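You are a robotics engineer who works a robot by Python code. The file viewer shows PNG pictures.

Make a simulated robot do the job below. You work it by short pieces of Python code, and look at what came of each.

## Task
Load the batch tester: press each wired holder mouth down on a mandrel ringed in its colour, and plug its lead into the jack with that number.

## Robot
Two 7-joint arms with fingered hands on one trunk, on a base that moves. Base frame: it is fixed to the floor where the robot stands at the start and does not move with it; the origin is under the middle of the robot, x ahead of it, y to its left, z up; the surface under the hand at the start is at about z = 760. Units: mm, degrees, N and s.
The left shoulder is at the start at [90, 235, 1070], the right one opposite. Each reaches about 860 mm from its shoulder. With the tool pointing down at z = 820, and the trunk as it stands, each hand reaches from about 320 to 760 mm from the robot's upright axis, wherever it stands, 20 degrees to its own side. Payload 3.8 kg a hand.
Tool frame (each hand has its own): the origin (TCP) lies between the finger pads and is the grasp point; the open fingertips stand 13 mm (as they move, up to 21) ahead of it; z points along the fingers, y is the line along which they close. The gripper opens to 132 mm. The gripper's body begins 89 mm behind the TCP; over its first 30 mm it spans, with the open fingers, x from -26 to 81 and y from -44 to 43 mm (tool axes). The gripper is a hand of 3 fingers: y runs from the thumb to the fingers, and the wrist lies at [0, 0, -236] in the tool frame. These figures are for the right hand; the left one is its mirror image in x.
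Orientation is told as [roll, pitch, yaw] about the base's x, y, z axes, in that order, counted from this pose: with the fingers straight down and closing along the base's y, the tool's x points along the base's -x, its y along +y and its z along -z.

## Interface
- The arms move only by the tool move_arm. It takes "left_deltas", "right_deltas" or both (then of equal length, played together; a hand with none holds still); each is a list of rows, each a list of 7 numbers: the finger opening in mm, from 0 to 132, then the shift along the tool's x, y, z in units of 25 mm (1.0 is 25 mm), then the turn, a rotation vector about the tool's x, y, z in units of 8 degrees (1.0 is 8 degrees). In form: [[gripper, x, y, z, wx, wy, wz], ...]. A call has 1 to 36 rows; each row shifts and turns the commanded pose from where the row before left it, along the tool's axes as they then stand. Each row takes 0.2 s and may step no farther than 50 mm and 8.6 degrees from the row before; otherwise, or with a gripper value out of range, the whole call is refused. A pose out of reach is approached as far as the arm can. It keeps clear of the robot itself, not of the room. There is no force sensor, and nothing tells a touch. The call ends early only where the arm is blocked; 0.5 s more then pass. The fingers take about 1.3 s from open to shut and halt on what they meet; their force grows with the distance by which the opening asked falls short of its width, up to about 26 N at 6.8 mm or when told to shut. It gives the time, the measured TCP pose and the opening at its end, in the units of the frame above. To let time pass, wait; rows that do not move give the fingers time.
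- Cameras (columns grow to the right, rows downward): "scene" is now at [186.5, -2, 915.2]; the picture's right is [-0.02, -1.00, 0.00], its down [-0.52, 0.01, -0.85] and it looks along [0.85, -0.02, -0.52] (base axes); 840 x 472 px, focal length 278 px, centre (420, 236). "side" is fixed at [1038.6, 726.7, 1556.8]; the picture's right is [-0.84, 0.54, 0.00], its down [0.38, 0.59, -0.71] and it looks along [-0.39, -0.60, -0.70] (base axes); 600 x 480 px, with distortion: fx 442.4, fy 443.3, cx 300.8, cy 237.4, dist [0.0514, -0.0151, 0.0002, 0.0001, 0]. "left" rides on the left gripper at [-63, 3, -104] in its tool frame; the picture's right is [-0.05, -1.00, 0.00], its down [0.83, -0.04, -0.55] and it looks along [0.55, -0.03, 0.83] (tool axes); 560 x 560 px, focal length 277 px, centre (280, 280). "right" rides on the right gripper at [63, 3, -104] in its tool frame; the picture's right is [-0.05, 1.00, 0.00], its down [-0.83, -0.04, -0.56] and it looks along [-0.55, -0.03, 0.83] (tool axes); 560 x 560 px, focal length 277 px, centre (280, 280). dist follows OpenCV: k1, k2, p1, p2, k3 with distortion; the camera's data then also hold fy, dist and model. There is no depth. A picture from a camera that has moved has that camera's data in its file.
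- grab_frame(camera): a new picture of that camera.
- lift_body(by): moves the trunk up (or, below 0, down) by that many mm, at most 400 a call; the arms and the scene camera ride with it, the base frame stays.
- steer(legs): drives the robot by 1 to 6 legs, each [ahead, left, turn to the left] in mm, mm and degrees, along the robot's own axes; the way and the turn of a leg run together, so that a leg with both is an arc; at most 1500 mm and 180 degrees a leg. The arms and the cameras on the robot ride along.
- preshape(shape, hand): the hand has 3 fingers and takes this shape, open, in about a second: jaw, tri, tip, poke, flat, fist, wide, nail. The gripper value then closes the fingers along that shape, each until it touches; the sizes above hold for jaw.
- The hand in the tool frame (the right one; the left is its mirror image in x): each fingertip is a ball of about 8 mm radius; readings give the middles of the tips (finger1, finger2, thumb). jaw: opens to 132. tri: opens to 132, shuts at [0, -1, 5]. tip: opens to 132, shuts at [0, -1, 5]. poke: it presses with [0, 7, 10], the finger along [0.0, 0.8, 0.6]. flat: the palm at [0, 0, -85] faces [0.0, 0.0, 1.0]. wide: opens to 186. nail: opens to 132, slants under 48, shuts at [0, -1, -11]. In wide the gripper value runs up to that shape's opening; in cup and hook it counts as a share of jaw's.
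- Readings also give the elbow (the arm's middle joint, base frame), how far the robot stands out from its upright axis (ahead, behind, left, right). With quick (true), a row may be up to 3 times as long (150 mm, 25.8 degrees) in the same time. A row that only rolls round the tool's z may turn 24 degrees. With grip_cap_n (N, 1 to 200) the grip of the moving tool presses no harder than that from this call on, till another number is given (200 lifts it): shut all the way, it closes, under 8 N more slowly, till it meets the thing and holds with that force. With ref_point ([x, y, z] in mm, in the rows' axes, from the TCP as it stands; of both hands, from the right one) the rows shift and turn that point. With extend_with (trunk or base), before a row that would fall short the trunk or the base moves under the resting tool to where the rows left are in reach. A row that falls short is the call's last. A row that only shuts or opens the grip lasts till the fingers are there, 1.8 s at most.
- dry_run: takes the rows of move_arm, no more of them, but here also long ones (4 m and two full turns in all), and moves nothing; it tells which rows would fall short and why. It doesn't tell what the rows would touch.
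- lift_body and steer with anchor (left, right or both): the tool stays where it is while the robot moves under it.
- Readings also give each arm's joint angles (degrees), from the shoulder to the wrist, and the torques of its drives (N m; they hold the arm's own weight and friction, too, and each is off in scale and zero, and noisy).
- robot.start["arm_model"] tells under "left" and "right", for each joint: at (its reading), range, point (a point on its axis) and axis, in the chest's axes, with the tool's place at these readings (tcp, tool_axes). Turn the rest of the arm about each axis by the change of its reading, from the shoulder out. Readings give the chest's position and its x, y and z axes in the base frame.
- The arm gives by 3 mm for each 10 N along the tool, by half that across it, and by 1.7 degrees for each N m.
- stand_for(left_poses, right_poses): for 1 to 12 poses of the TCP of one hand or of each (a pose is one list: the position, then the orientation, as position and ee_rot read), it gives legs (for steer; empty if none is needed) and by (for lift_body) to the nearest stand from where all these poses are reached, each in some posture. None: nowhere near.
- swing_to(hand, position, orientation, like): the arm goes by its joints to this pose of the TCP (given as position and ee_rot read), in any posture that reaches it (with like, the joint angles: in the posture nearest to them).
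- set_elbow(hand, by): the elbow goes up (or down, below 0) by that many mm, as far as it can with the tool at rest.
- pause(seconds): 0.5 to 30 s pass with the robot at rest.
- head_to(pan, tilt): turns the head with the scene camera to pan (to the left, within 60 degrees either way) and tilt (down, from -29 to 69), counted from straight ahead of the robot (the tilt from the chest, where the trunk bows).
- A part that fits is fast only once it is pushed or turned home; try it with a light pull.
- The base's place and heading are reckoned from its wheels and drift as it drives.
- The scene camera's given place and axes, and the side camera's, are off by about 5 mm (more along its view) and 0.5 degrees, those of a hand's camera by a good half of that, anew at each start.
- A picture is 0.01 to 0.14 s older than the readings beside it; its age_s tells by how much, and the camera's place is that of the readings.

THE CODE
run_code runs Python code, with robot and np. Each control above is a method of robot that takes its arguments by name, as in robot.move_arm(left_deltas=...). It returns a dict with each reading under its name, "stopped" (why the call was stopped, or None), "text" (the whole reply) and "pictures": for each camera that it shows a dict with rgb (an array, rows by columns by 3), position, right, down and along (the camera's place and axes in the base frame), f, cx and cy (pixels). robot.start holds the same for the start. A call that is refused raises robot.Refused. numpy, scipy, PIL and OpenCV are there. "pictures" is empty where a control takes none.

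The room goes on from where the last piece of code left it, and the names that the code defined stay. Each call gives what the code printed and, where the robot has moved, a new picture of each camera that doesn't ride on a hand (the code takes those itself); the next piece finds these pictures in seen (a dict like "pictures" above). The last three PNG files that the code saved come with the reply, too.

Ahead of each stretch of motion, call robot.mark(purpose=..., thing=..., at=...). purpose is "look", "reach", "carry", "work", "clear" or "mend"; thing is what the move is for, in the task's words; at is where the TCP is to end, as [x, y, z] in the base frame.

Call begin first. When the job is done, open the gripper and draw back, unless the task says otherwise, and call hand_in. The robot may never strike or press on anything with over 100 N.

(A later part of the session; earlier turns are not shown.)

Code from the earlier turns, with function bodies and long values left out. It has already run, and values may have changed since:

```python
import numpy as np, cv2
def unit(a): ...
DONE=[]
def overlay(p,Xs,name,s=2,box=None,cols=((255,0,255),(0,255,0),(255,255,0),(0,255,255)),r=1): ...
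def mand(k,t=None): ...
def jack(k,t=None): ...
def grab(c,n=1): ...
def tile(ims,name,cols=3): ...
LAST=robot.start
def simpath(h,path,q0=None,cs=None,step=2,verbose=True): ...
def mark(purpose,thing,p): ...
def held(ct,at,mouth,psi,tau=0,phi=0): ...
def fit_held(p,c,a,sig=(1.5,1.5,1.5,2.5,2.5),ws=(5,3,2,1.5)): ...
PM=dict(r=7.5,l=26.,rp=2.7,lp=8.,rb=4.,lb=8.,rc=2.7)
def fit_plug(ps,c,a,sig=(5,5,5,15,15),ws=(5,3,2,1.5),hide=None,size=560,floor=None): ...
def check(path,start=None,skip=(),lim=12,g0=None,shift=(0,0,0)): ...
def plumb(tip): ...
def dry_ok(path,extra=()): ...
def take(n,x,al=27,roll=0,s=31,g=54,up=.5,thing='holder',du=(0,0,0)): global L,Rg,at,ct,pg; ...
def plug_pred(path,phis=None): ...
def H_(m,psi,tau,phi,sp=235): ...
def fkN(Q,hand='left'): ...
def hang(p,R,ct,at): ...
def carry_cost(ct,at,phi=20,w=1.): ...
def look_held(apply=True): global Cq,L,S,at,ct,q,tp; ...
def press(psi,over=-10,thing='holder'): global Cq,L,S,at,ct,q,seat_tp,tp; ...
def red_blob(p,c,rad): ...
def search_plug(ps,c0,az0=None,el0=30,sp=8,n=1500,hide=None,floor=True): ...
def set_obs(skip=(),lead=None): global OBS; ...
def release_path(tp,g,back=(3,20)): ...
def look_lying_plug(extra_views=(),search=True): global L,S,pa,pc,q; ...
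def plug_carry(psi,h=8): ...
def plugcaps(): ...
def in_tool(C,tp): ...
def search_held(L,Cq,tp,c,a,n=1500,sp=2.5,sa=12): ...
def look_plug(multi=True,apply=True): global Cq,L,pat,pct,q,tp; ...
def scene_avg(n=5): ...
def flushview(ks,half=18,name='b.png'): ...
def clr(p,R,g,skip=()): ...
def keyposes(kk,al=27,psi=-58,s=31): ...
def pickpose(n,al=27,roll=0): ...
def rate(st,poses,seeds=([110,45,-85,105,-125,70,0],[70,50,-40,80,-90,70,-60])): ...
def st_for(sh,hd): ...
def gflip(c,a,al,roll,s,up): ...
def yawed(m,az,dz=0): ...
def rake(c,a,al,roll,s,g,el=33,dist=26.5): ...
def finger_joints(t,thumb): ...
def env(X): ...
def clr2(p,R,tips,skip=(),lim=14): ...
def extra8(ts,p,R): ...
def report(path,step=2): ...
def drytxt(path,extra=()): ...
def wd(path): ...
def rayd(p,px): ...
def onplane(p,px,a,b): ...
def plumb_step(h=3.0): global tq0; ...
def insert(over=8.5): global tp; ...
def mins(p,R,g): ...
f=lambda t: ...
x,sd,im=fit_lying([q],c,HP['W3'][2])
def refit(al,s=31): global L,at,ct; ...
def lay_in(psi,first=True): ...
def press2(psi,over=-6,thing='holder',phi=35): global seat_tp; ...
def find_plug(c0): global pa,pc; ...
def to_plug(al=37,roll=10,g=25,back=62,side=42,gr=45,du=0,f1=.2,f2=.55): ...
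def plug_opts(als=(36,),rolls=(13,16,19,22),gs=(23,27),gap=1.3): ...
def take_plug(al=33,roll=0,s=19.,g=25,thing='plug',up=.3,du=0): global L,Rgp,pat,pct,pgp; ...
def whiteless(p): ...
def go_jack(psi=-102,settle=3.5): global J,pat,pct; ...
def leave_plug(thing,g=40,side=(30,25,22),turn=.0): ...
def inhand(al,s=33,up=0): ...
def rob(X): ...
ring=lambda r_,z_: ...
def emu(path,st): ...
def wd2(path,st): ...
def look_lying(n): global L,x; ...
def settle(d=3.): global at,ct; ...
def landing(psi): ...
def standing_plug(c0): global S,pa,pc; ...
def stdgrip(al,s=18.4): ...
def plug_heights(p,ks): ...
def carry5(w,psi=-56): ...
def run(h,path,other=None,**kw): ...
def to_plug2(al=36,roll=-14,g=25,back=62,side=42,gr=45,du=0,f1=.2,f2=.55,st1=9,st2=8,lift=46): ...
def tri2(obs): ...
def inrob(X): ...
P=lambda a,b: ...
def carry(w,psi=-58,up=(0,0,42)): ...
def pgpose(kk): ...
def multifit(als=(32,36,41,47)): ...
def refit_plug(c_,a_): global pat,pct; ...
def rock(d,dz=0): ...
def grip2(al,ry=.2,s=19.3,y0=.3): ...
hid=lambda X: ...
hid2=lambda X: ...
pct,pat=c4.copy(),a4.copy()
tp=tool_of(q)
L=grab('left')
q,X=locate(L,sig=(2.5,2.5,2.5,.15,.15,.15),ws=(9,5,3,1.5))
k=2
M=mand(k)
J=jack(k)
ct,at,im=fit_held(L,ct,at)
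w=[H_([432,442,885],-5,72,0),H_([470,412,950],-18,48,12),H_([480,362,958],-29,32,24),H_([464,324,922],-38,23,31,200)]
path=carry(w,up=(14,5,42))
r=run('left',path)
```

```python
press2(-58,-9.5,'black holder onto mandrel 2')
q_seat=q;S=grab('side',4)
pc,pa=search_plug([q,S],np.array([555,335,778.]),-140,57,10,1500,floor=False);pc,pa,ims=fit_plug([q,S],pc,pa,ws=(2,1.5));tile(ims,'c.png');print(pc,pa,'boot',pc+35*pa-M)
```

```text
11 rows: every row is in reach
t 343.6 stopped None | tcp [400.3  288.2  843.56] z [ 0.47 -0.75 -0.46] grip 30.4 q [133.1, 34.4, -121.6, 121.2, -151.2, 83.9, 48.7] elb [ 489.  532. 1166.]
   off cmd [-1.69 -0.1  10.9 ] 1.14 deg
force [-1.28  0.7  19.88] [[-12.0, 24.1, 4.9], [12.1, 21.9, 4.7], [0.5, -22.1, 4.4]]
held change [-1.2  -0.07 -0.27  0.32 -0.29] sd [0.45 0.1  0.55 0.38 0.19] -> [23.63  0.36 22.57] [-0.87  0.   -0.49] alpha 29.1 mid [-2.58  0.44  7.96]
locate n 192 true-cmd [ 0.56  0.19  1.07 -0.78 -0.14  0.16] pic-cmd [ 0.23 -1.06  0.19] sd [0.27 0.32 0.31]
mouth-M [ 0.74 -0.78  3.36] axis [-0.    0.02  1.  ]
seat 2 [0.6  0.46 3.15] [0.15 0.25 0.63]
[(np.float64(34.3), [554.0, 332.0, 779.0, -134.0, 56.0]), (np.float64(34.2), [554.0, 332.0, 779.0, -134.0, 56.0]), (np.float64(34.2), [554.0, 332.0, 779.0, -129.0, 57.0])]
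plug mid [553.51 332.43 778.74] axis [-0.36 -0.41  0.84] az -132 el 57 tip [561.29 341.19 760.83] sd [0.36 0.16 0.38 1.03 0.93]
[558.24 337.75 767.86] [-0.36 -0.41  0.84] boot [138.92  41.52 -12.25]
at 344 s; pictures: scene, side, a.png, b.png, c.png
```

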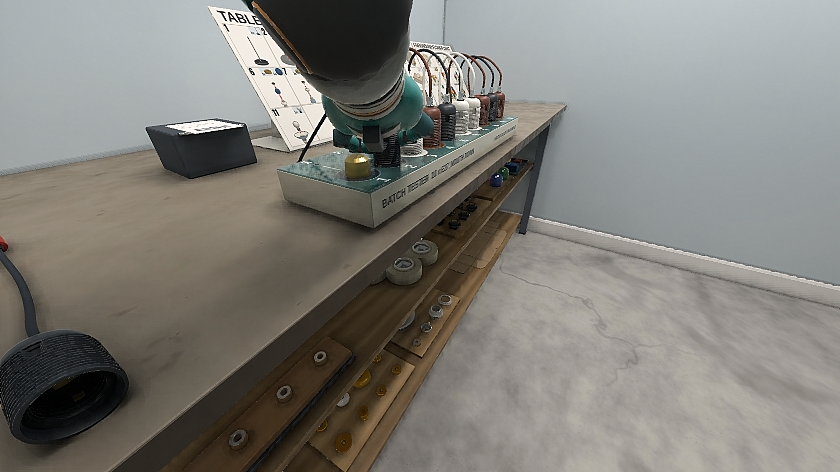

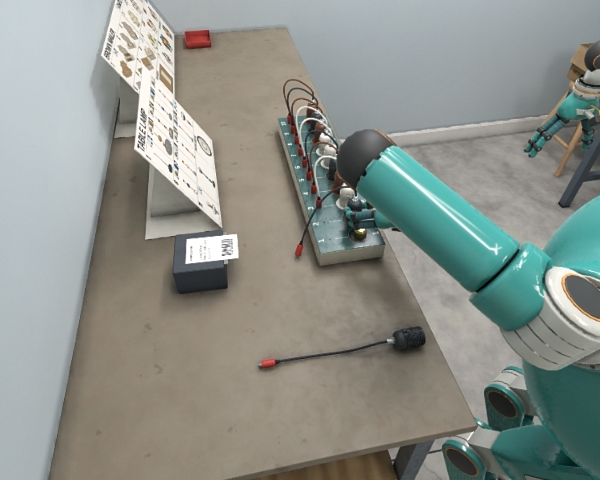

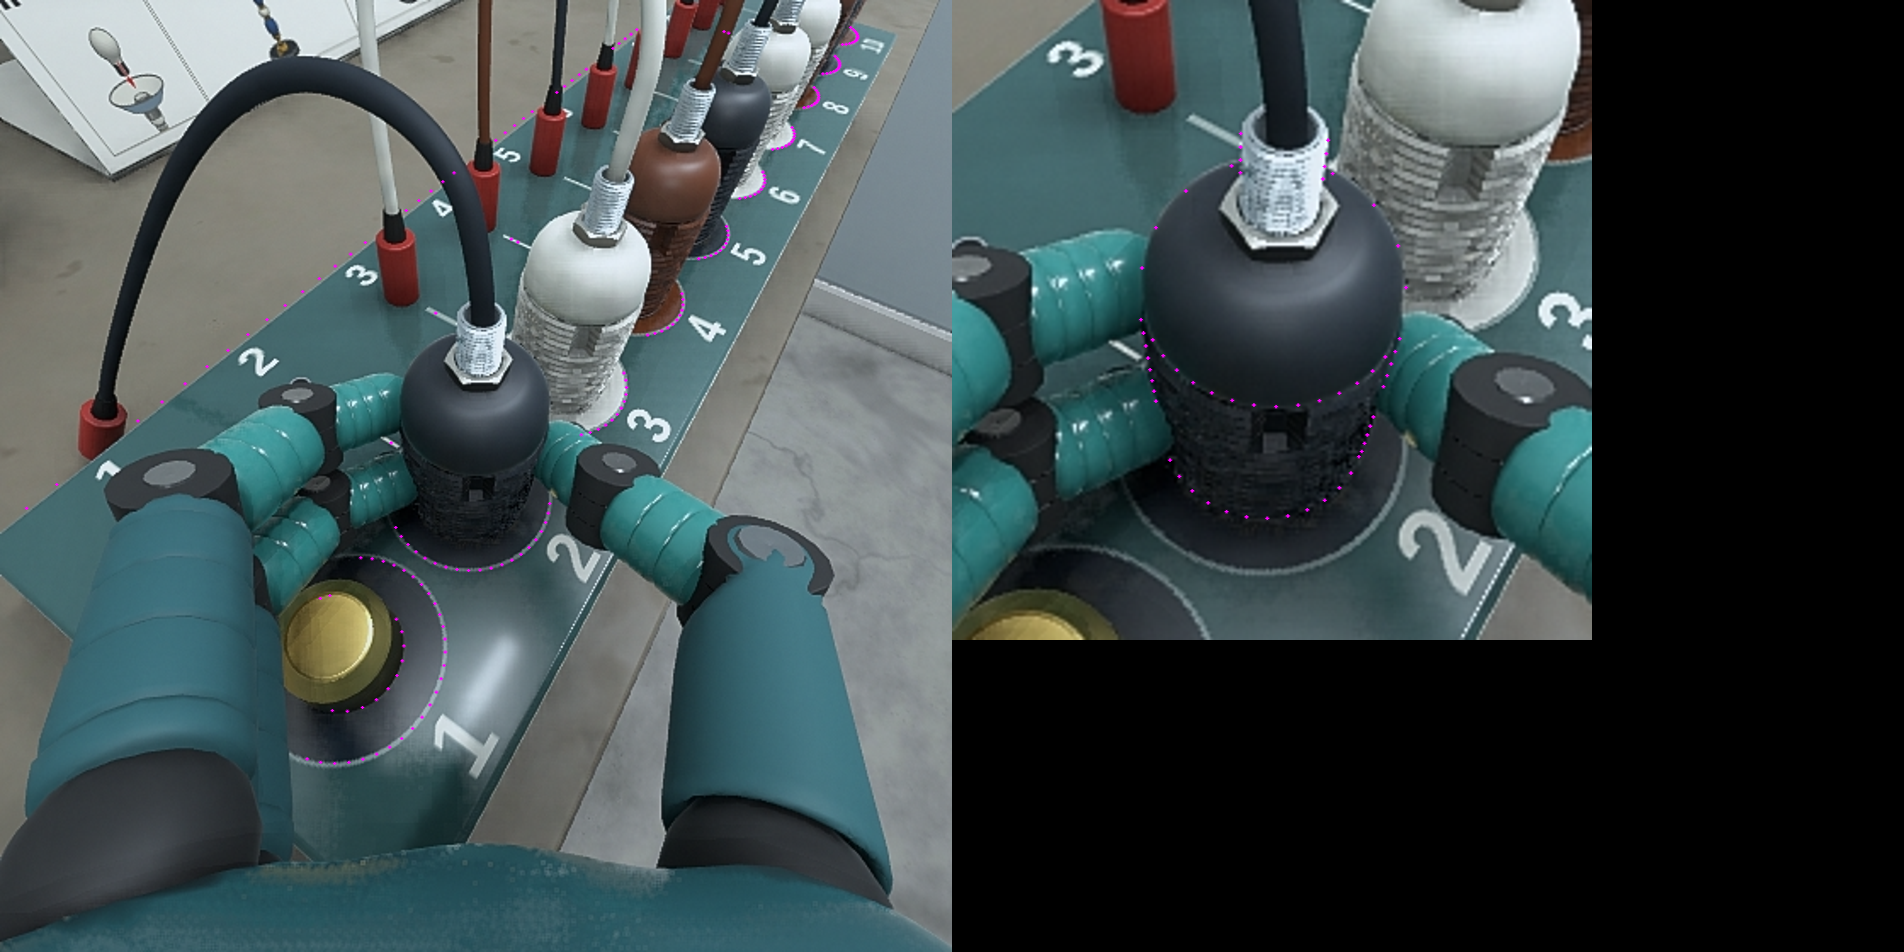

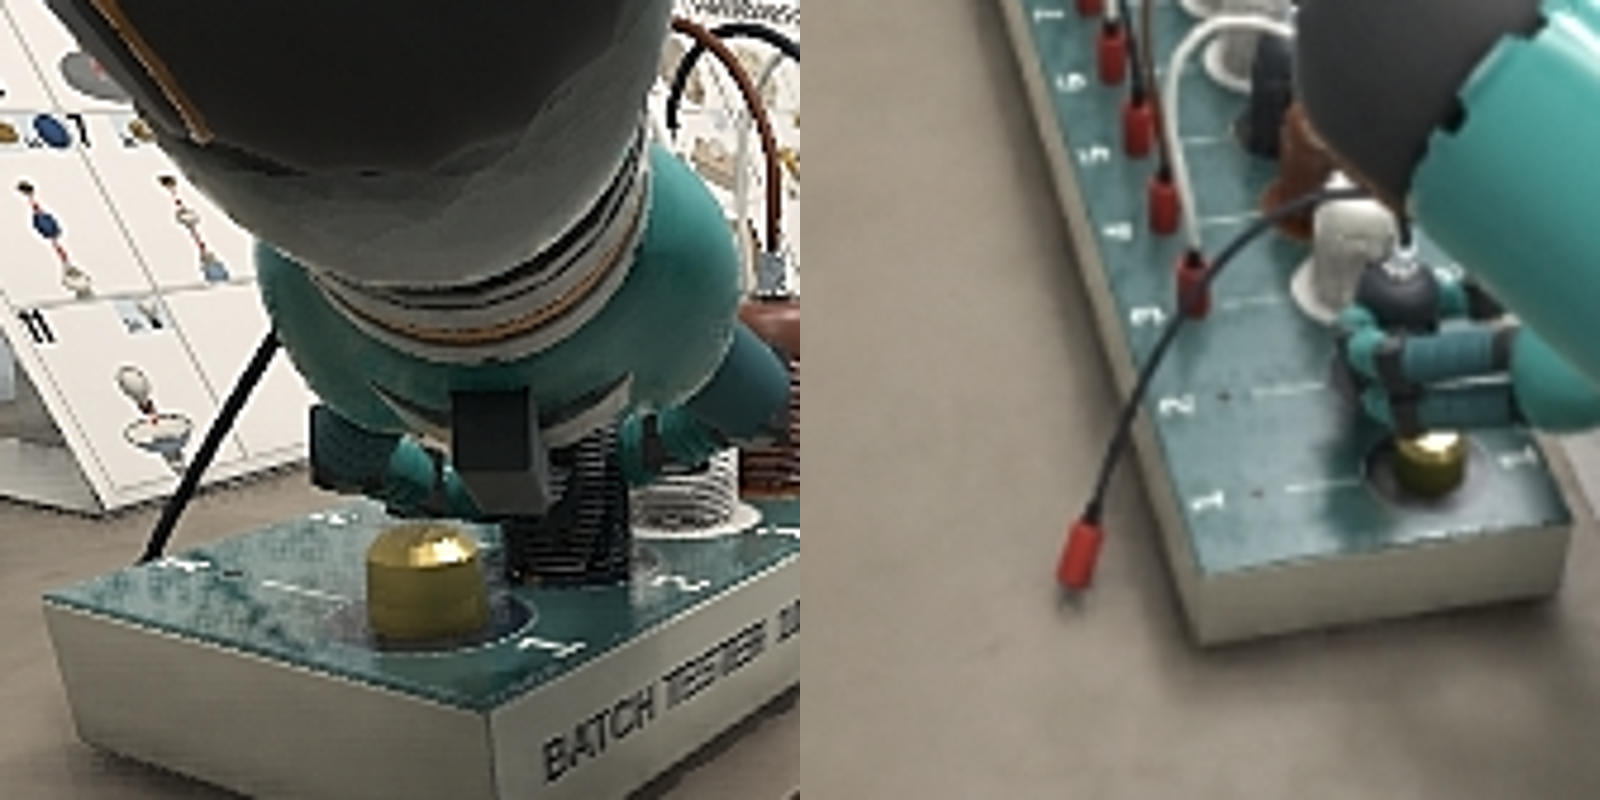

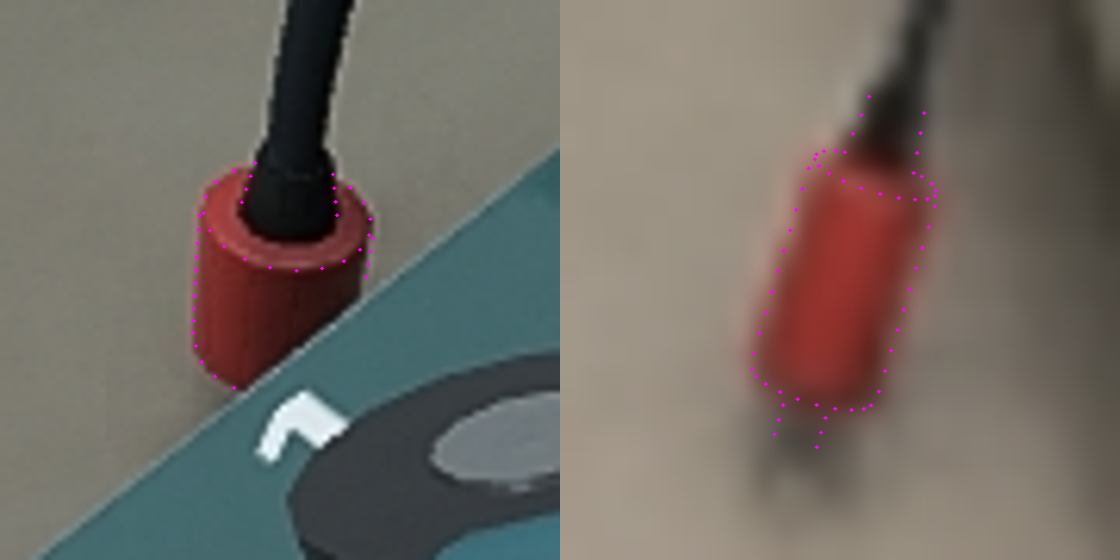

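```python
print(clr2(seat_tp[0],seat_tp[1],np.array(LAST['left_fingertips'])))
DONE.append(2);set_obs(lead=(k,pc+34*pa));plug_opts((33,),(-6,-3,0,4),(23,))
path1,whole,pgp,Rgp=to_plug2(33,0,25,side=45,f1=.15,f2=.52,du=2,st1=8,st2=8)
print(wd(whole),wd([(pgp,Rgp,0)]),np.round(Rgp[:,2],2));simpath('left',whole+[(pgp,Rgp,25)],step=2);print(drytxt(path1+whole,[(pgp,Rgp,25)]))
for p,R,g in whole: print(np.round(p),np.round(R[:,2],2),round(g),{k_:v[0] for k_,v in clr(p,R,g).items()})
```

```text
{'tester': (13.2, [12, 22, 5]), 'm1': (5.9, [21, 33, -20]), 'm2': (0.7, [12, 22, 5])}
33 -6 23 du 2.8 {'table': 11.9, 'tester': 5.7, 'lead': 12.2}
33 -3 23 du 2.8 {'table': 11.3, 'tester': 8.3, 'lead': 12.2}
33 0 23 du 2.8 {'table': 10.6, 'tester': 11.0, 'lead': 12.2}
33 4 23 du 2.8 {'table': 9.8, 'tester': 12.8, 'lead': 12.2}
hand clearance {'tester': (14.3, 0, [12, 31, 5]), 'm1': (7.2, 0, [21, 35, -19]), 'm2': (3.3, 0, [-12, 31, 5])}
[373, 350, 333, 357, 395, 440, 494, 519] [527] [-0.27 -0.3  -0.91]
1 [400. 294. 858.] [ 136.   38. -121.  124. -148.   80.   45.] e0.0 ('mand', 'hand', 63) [ 494.  546. 1187.]
3 [406. 326. 885.] [ 145.   48. -123.  131. -141.   67.   32.] e0.0 ('mand', 'hand', 102) [ 518.  596. 1237.]
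5 [433. 339. 896.] [ 152.   59. -130.  130. -135.   46.    9.] e0.0 ('mand', 'hand', 121) [ 545.  658. 1265.]
7 [466. 346. 901.] [ 154.   68. -133.  123. -110.   31.  -34.] e0.1 ('mand', 'hand', 138) [ 571.  705. 1260.]
9 [512. 364. 888.] [ 143.   79. -123.  114.  -79.   34.  -88.] e0.1 ('tester', 'hand', 145) [ 606.  745. 1213.]
11 [557. 378. 870.] [ 131.   81. -114.  101.  -59.   45. -126.] e0.0 ('box', 'hand', 140) [ 619.  752. 1181.]
13 [570. 352. 847.] [ 125.   73. -110.   88.  -52.   51. -139.] e0.0 ('box', 'hand', 111) [ 616.  707. 1161.]
15 [554. 330. 788.] [ 119.   66. -110.   84.  -53.   45. -139.] e0.0 ('tester', 'hand', 72) [ 610.  672. 1132.]
every row is in reach
[401. 289. 847.] [ 0.46 -0.74 -0.49] 45 {'m1': 8.4, 'm2': 3.3}
[400. 294. 858.] [ 0.45 -0.74 -0.51] 45 {'m2': 5.4}
[401. 308. 873.] [ 0.4  -0.72 -0.56] 45 {'m2': 9.7}
[406. 326. 885.] [ 0.34 -0.69 -0.63] 45 {}
[418. 335. 892.] [ 0.27 -0.67 -0.69] 31 {}
[433. 339. 896.] [ 0.18 -0.65 -0.74] 31 {}
[449. 342. 899.] [ 0.1  -0.62 -0.78] 31 {}
[466. 346. 901.] [ 0.02 -0.57 -0.82] 31 {}
[488. 353. 896.] [-0.05 -0.53 -0.84] 25 {}
[512. 364. 888.] [-0.12 -0.49 -0.86] 25 {}
[537. 374. 879.] [-0.18 -0.44 -0.88] 25 {}
[557. 378. 870.] [-0.23 -0.39 -0.89] 25 {}
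[567. 366. 857.] [-0.25 -0.34 -0.91] 25 {}
[570. 352. 847.] [-0.27 -0.31 -0.91] 25 {}
[571. 349. 844.] [-0.27 -0.3  -0.91] 25 {}
at 344 s; pictures: scene, side
```

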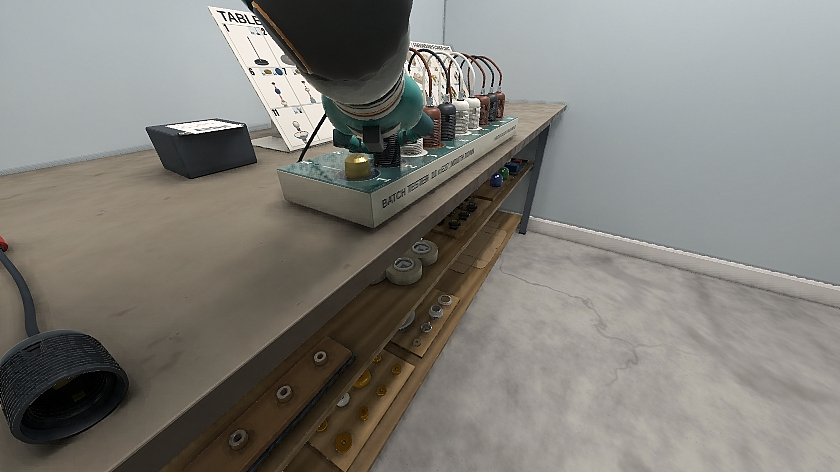

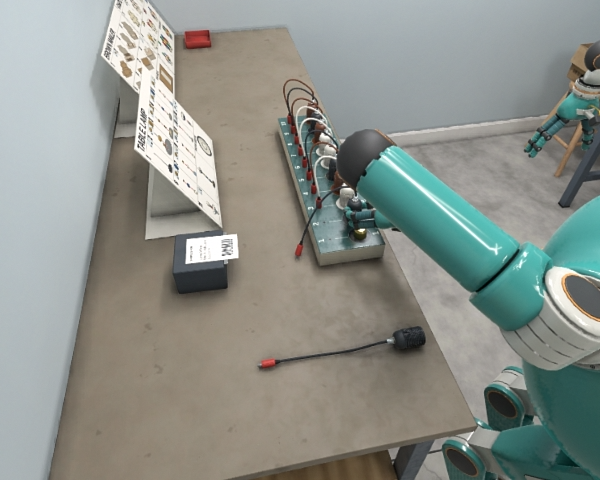

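```python
mark('clear','black holder on mandrel 2',whole[3][0]);r=run('left',path1)
mark('reach','plug of holder 2',pgp);r=run('left',whole)
look_lying_plug([q_seat])
```

```text
t 345.1 stopped None | tcp [401.26 287.39 845.56] z [ 0.47 -0.74 -0.48] grip 45.2 q [133.8, 35.1, -121.1, 121.7, -150.1, 83.0, 47.8] elb [ 489.  534. 1170.]
   off cmd [-0.74 -0.92  1.32] 0.21 deg
t 348.5 stopped None | tcp [567.35 348.88 845.06] z [-0.27 -0.3  -0.91] grip 24.4 q [126.0, 73.2, -109.4, 87.8, -52.5, 52.2, -138.1] elb [ 616.  702. 1156.]
   off cmd [-3.54 -0.1   0.69] 0.31 deg
locate n 82 true-cmd [-1.1   0.84  2.71  0.2   0.27  0.31] pic-cmd [-2.02 -0.08  1.51] sd [0.49 0.48 0.5 ]
[(np.float64(50.7), [554.0, 332.0, 779.0, -132.0, 55.0]), (np.float64(50.5), [554.0, 333.0, 778.0, -132.0, 56.0]), (np.float64(50.5), [554.0, 333.0, 778.0, -132.0, 56.0])]
plug mid [554.11 332.52 778.12] axis [-0.37 -0.41  0.83] az -132 el 57 tip [562.06 341.22 760.26] sd [0.13 0.11 0.26 0.54 0.47]
at 349 s; pictures: scene, side, a.png
```

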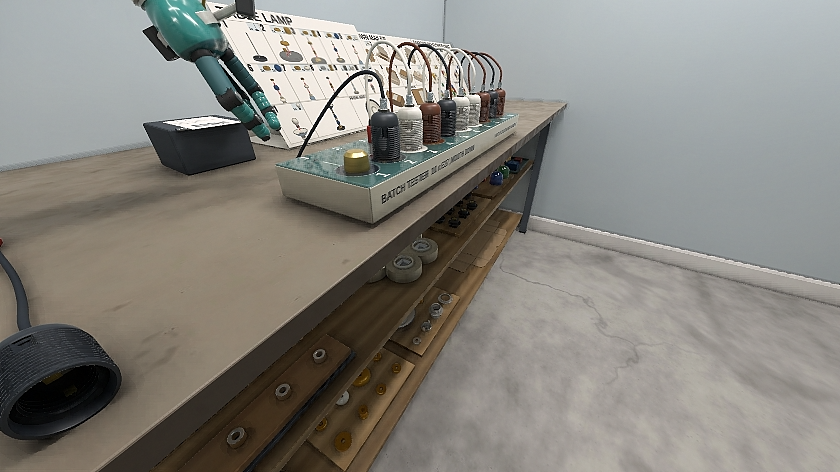

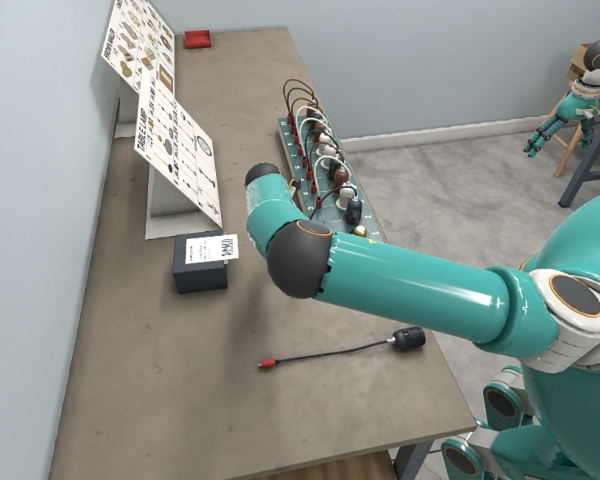

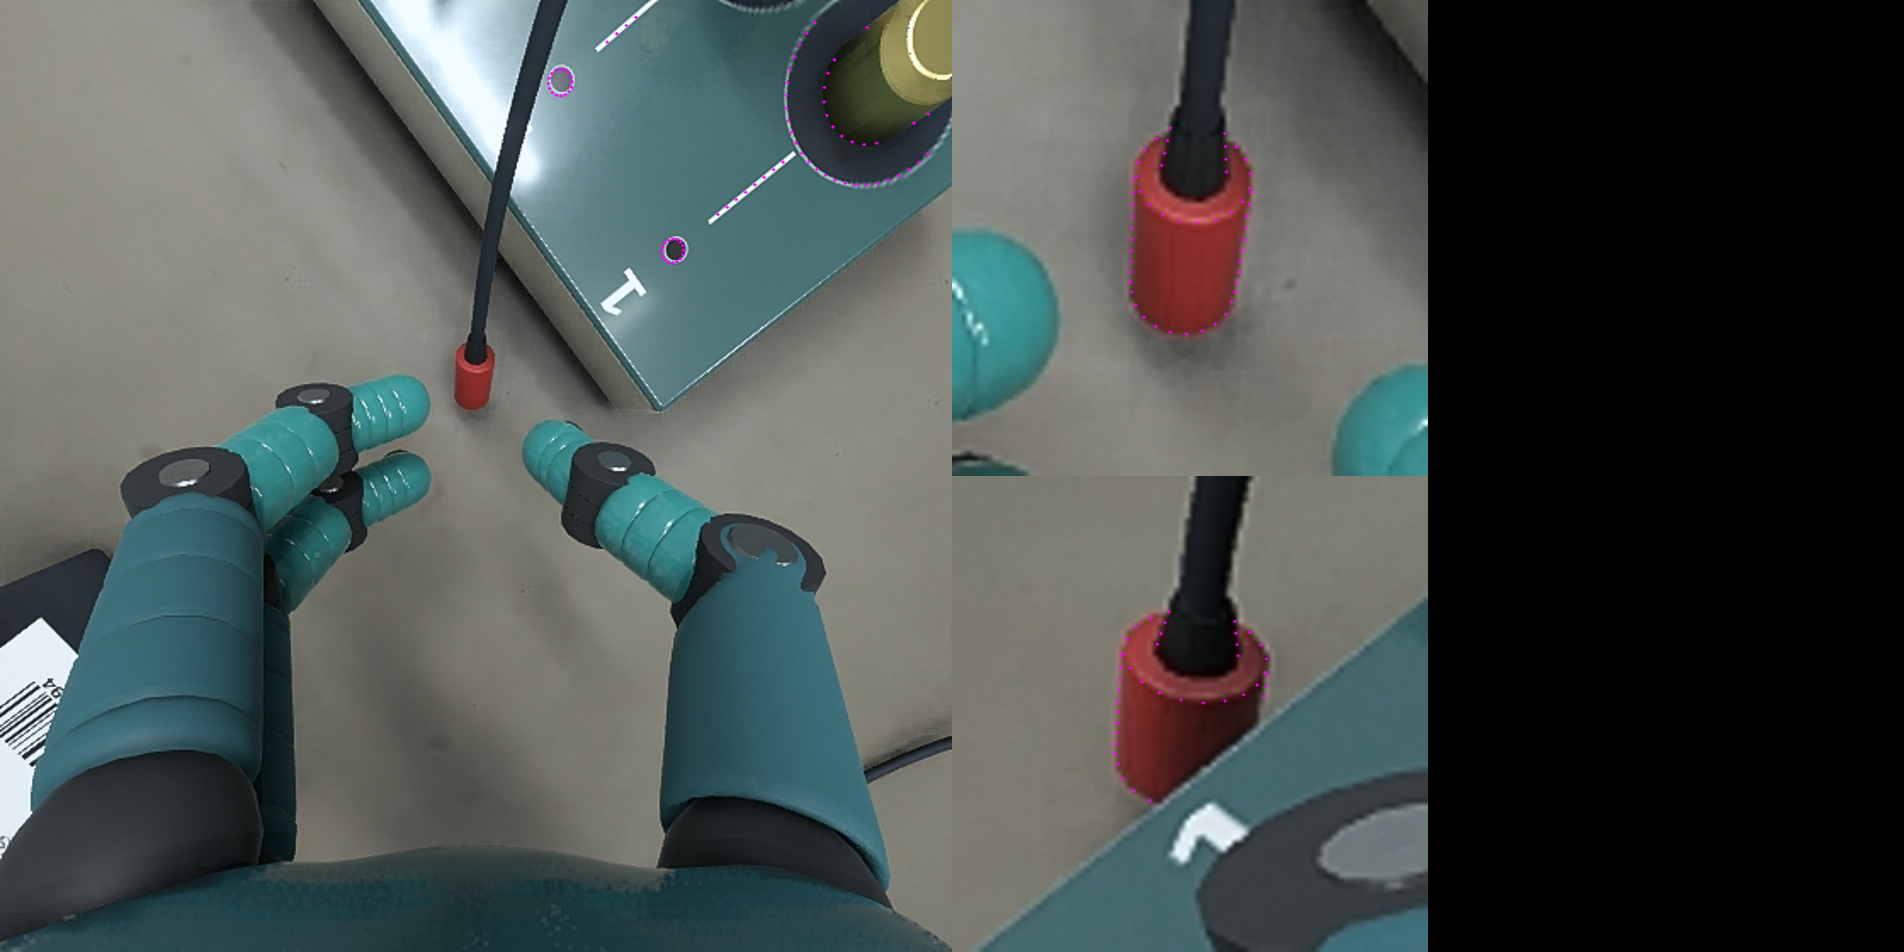

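```python
take_plug(33,0,19.4,22,'plug of holder 2',up=.3,du=2.0)
FO=multifit((33,38,48))
```

```text
hand clearance {'lead': (10.6, 4, [-12, 19, 5]), 'tester': (11.2, 5, [-9, -36, -11]), 'table': (10.9, 5, [12, 19, 5])}
8 rows: every row is in reach
t 351.3 stopped None | tcp [554.11 330.26 785.36] z [-0.26 -0.3  -0.92] grip 10.6 q [120.5, 66.7, -110.5, 84.3, -53.0, 45.9, -139.6] elb [ 611.  670. 1129.]
   off cmd [-0.38  0.29 -2.72] 0.35 deg
[[-11.5, 11.8, 5.6], [12.8, 12.9, 5.4], [0.2, -10.7, 3.1]]
plug in hand [15.31  0.3  16.07] [-0.82  0.06 -0.57] alpha 35.0 s=18.7 at [0.03 1.41 5.35] sd [0.73 0.15 1.12 0.96 0.78]
plug in hand [15.49 -1.38 13.6 ] [-0.84  0.14 -0.53] alpha 31.9 s=18.7 at [-0.16  1.27  3.71] sd [0.92 0.24 1.26 2.   1.16]
plug in hand [14.38 -0.51 15.13] [-0.79  0.11 -0.6 ] alpha 36.9 s=18.7 at [-0.43  1.52  3.9 ] sd [0.88 0.14 1.21 1.23 0.73]
plug in hand [14.44 -1.19 16.77] [-0.71  0.13 -0.69] alpha 43.5 s=18.7 at [1.1  1.2  3.89] sd [0.71 0.16 1.03 1.04 0.83]
at 351 s; pictures: scene, side, a.png, b.png
```

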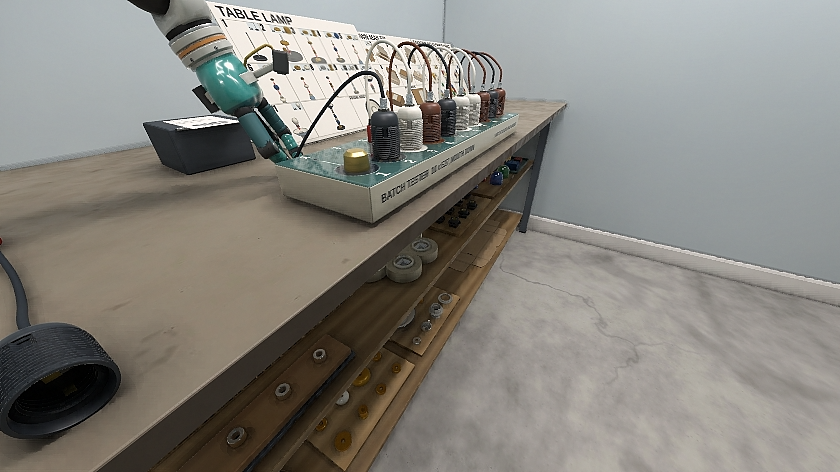

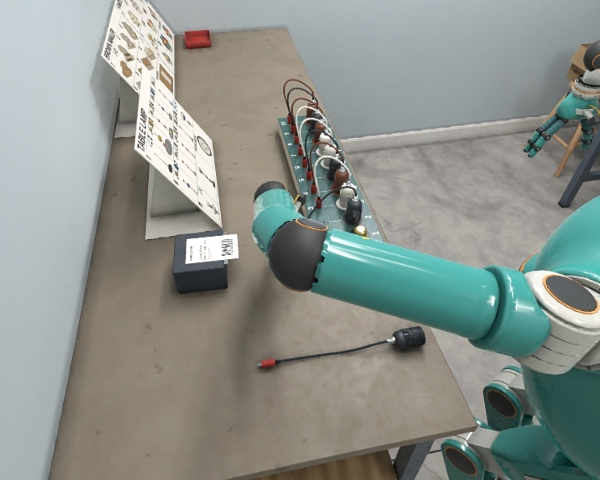

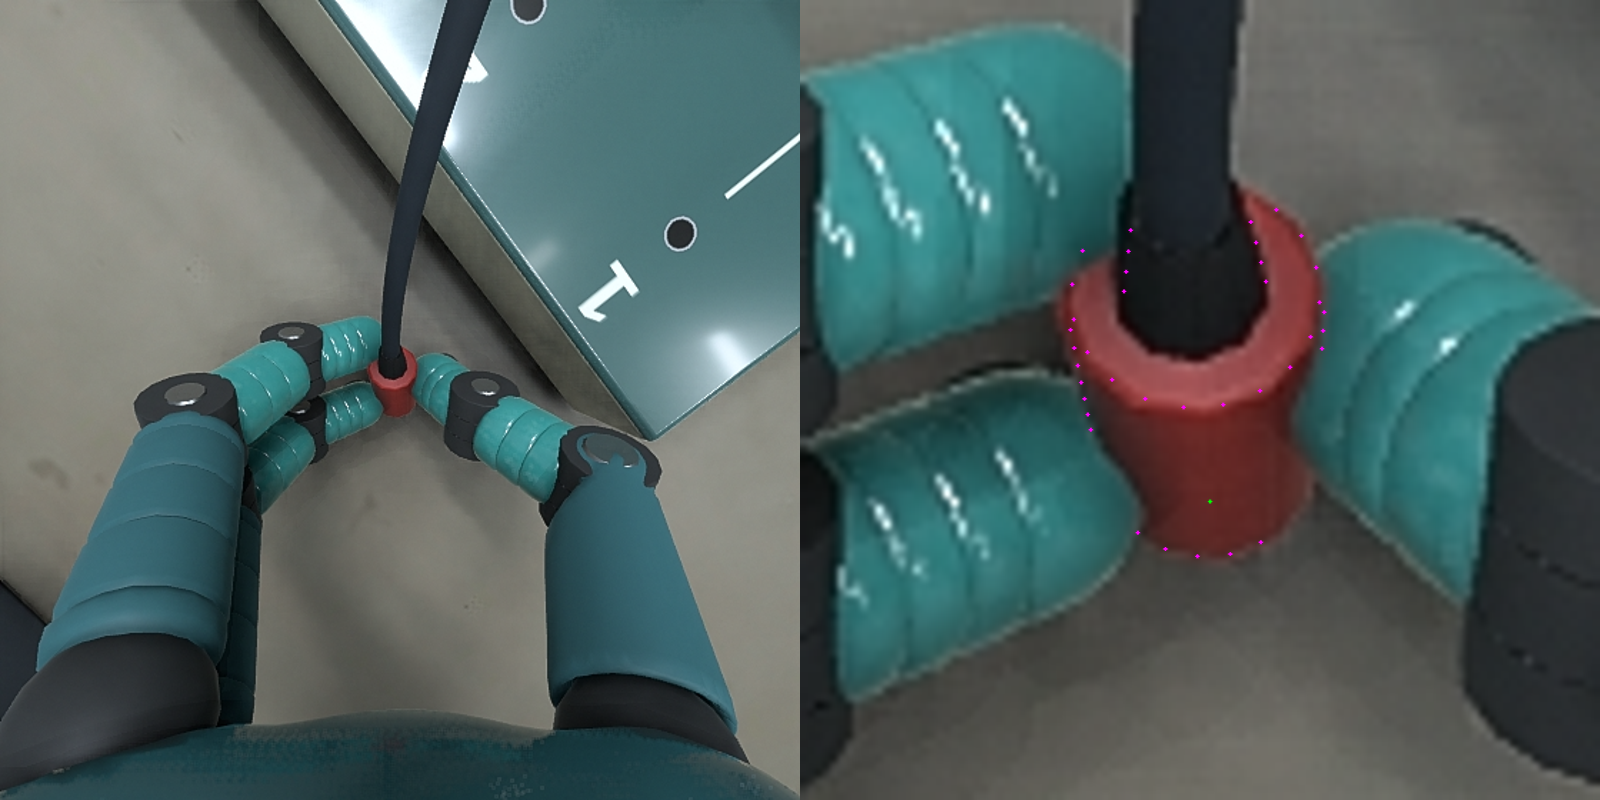

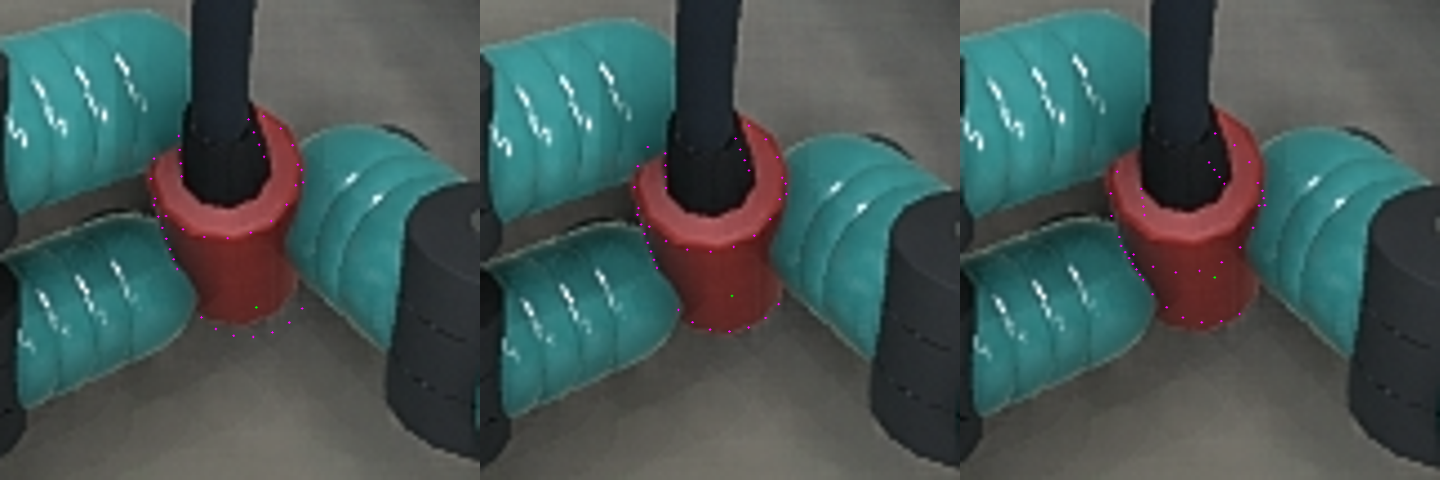

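```python
pct=(pct+FO[1][0])/2;pat=unit(pat+FO[1][1])
go_jack(-99,1.0)
```

```text
hand clearance {'table': (11.8, 0, [12, 14, 5]), 'tester': (1.3, 11, [12, 14, 5])}
tip [[562.0, 339.0, 763.0], [562.0, 341.0, 795.0], [535.0, 320.0, 828.0], [504.0, 297.0, 833.0], [485.0, 285.0, 823.0], [481.0, 282.0, 816.0]]
[524, 505, 465, 424, 409, 409] alpha 36.95066466147487
11 rows: every row is in reach
t 354.2 stopped None | tcp [480.12 285.41 841.76] z [-0.12 -0.79 -0.6 ] grip 10.1 q [111.6, 74.5, -98.8, 114.9, -143.7, 23.6, -31.8] elb [ 629.  716. 1111.]
   off cmd [-0.37 -0.57 -3.73] 0.42 deg
[[-11.5, 11.8, 5.6], [12.2, 12.1, 4.4], [0.2, -10.7, 3.1]]
locate n 176 true-cmd [ 1.2  -0.13 -2.59  0.11 -0.02 -0.68] pic-cmd [ 0.89  0.3  -3.09] sd [0.36 0.25 0.2 ]
[np.float64(30.8), np.float64(30.4), np.float64(30.4), np.float64(30.2), np.float64(28.9)]
plug in hand [12.87  0.81 15.64] [-0.76  0.04 -0.65] alpha 40.7 s=18.7 at [-1.29  1.58  3.45] sd [0.28 0.16 0.39 1.27 0.81]
plug in hand [13.34 -0.63 14.74] [-0.78  0.1  -0.62] alpha 38.5 s=18.7 at [-1.18  1.25  3.11] sd [0.24 0.13 0.35 0.9  0.65]
tip-J [ 0.35 -0.04  5.58] axis [0.02 0.02 1.  ]
at 354 s; pictures: scene, side, a.png
```

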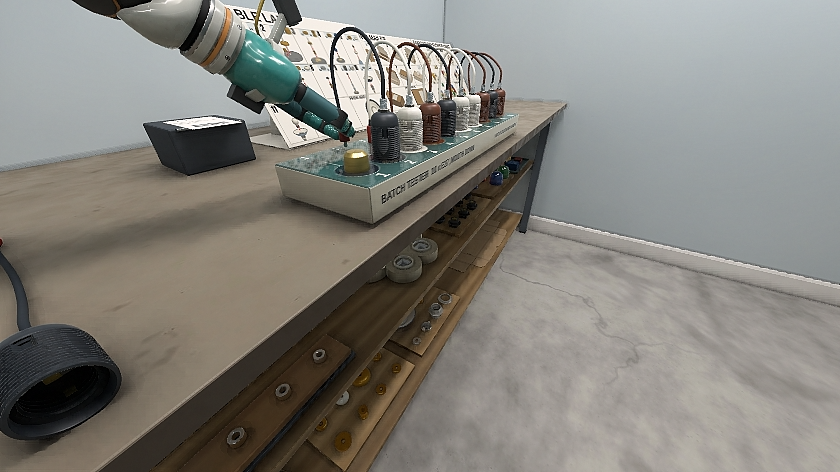

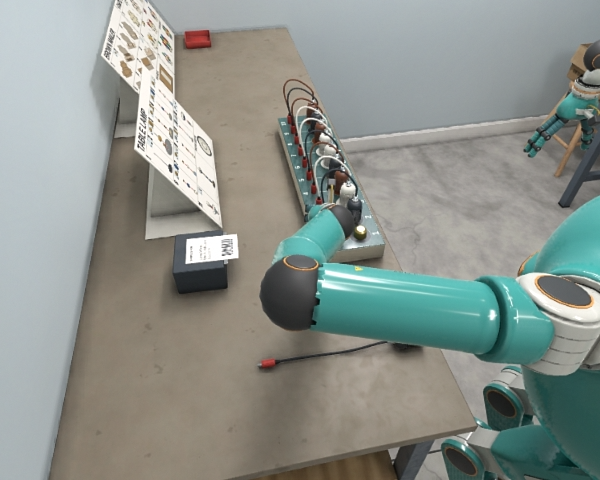

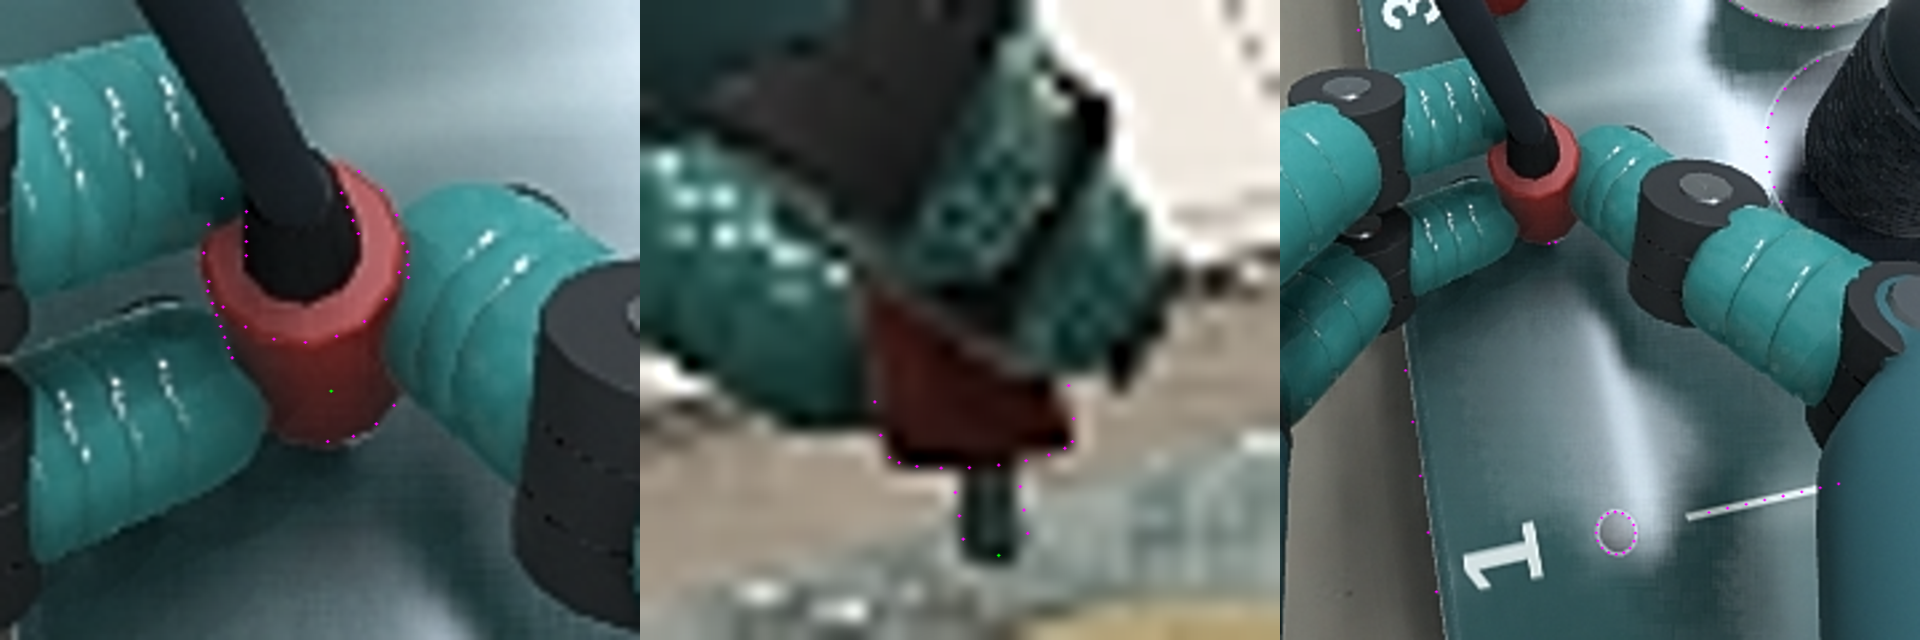

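```python
mark('work','plug of holder 2 into jack 2',plumb(J-[0,0,PM['lp']])[0]);tq0=np.array(LAST['left_joint torques'])
insert(9)
t=np.array(LAST['left_fingertips']);print('tips over top',[(tp[0]+tp[1]@tt-J).round(1).tolist() for tt in t])
```

```text
11 rows: every row is in reach
t 356.6 stopped None | tcp [477.39 284.15 829.56] z [-0.11 -0.78 -0.61] grip 10.2 q [109.8, 73.0, -98.1, 114.2, -145.4, 25.1, -32.0] elb [ 631.  707. 1101.]
   off cmd [-3.34 -1.14  9.56] 0.87 deg
force [ 0.55  3.8  17.02] [[-12.2, 11.7, 3.6], [12.7, 11.0, 4.3], [0.2, -10.7, 3.1]] None
locate n 170 true-cmd [-0.13  0.17  1.41 -0.36 -0.04 -0.2 ] pic-cmd [-0.46  0.87  0.93] sd [0.33 0.26 0.2 ]
plug in hand [12.78 -1.12 14.45] [-0.77  0.12 -0.63] alpha 39.1 s=18.7 at [-1.57  1.06  2.66] sd [0.26 0.13 0.39 0.81 0.65]
tip-J [-0.85 -0.06 -6.39] axis [0.02 0.01 1.  ]
tips over top [[7.4, -9.1, 29.5], [12.2, 5.1, 9.6], [-11.4, 3.8, 17.8]]
at 357 s; pictures: scene, side, a.png, b.png
```

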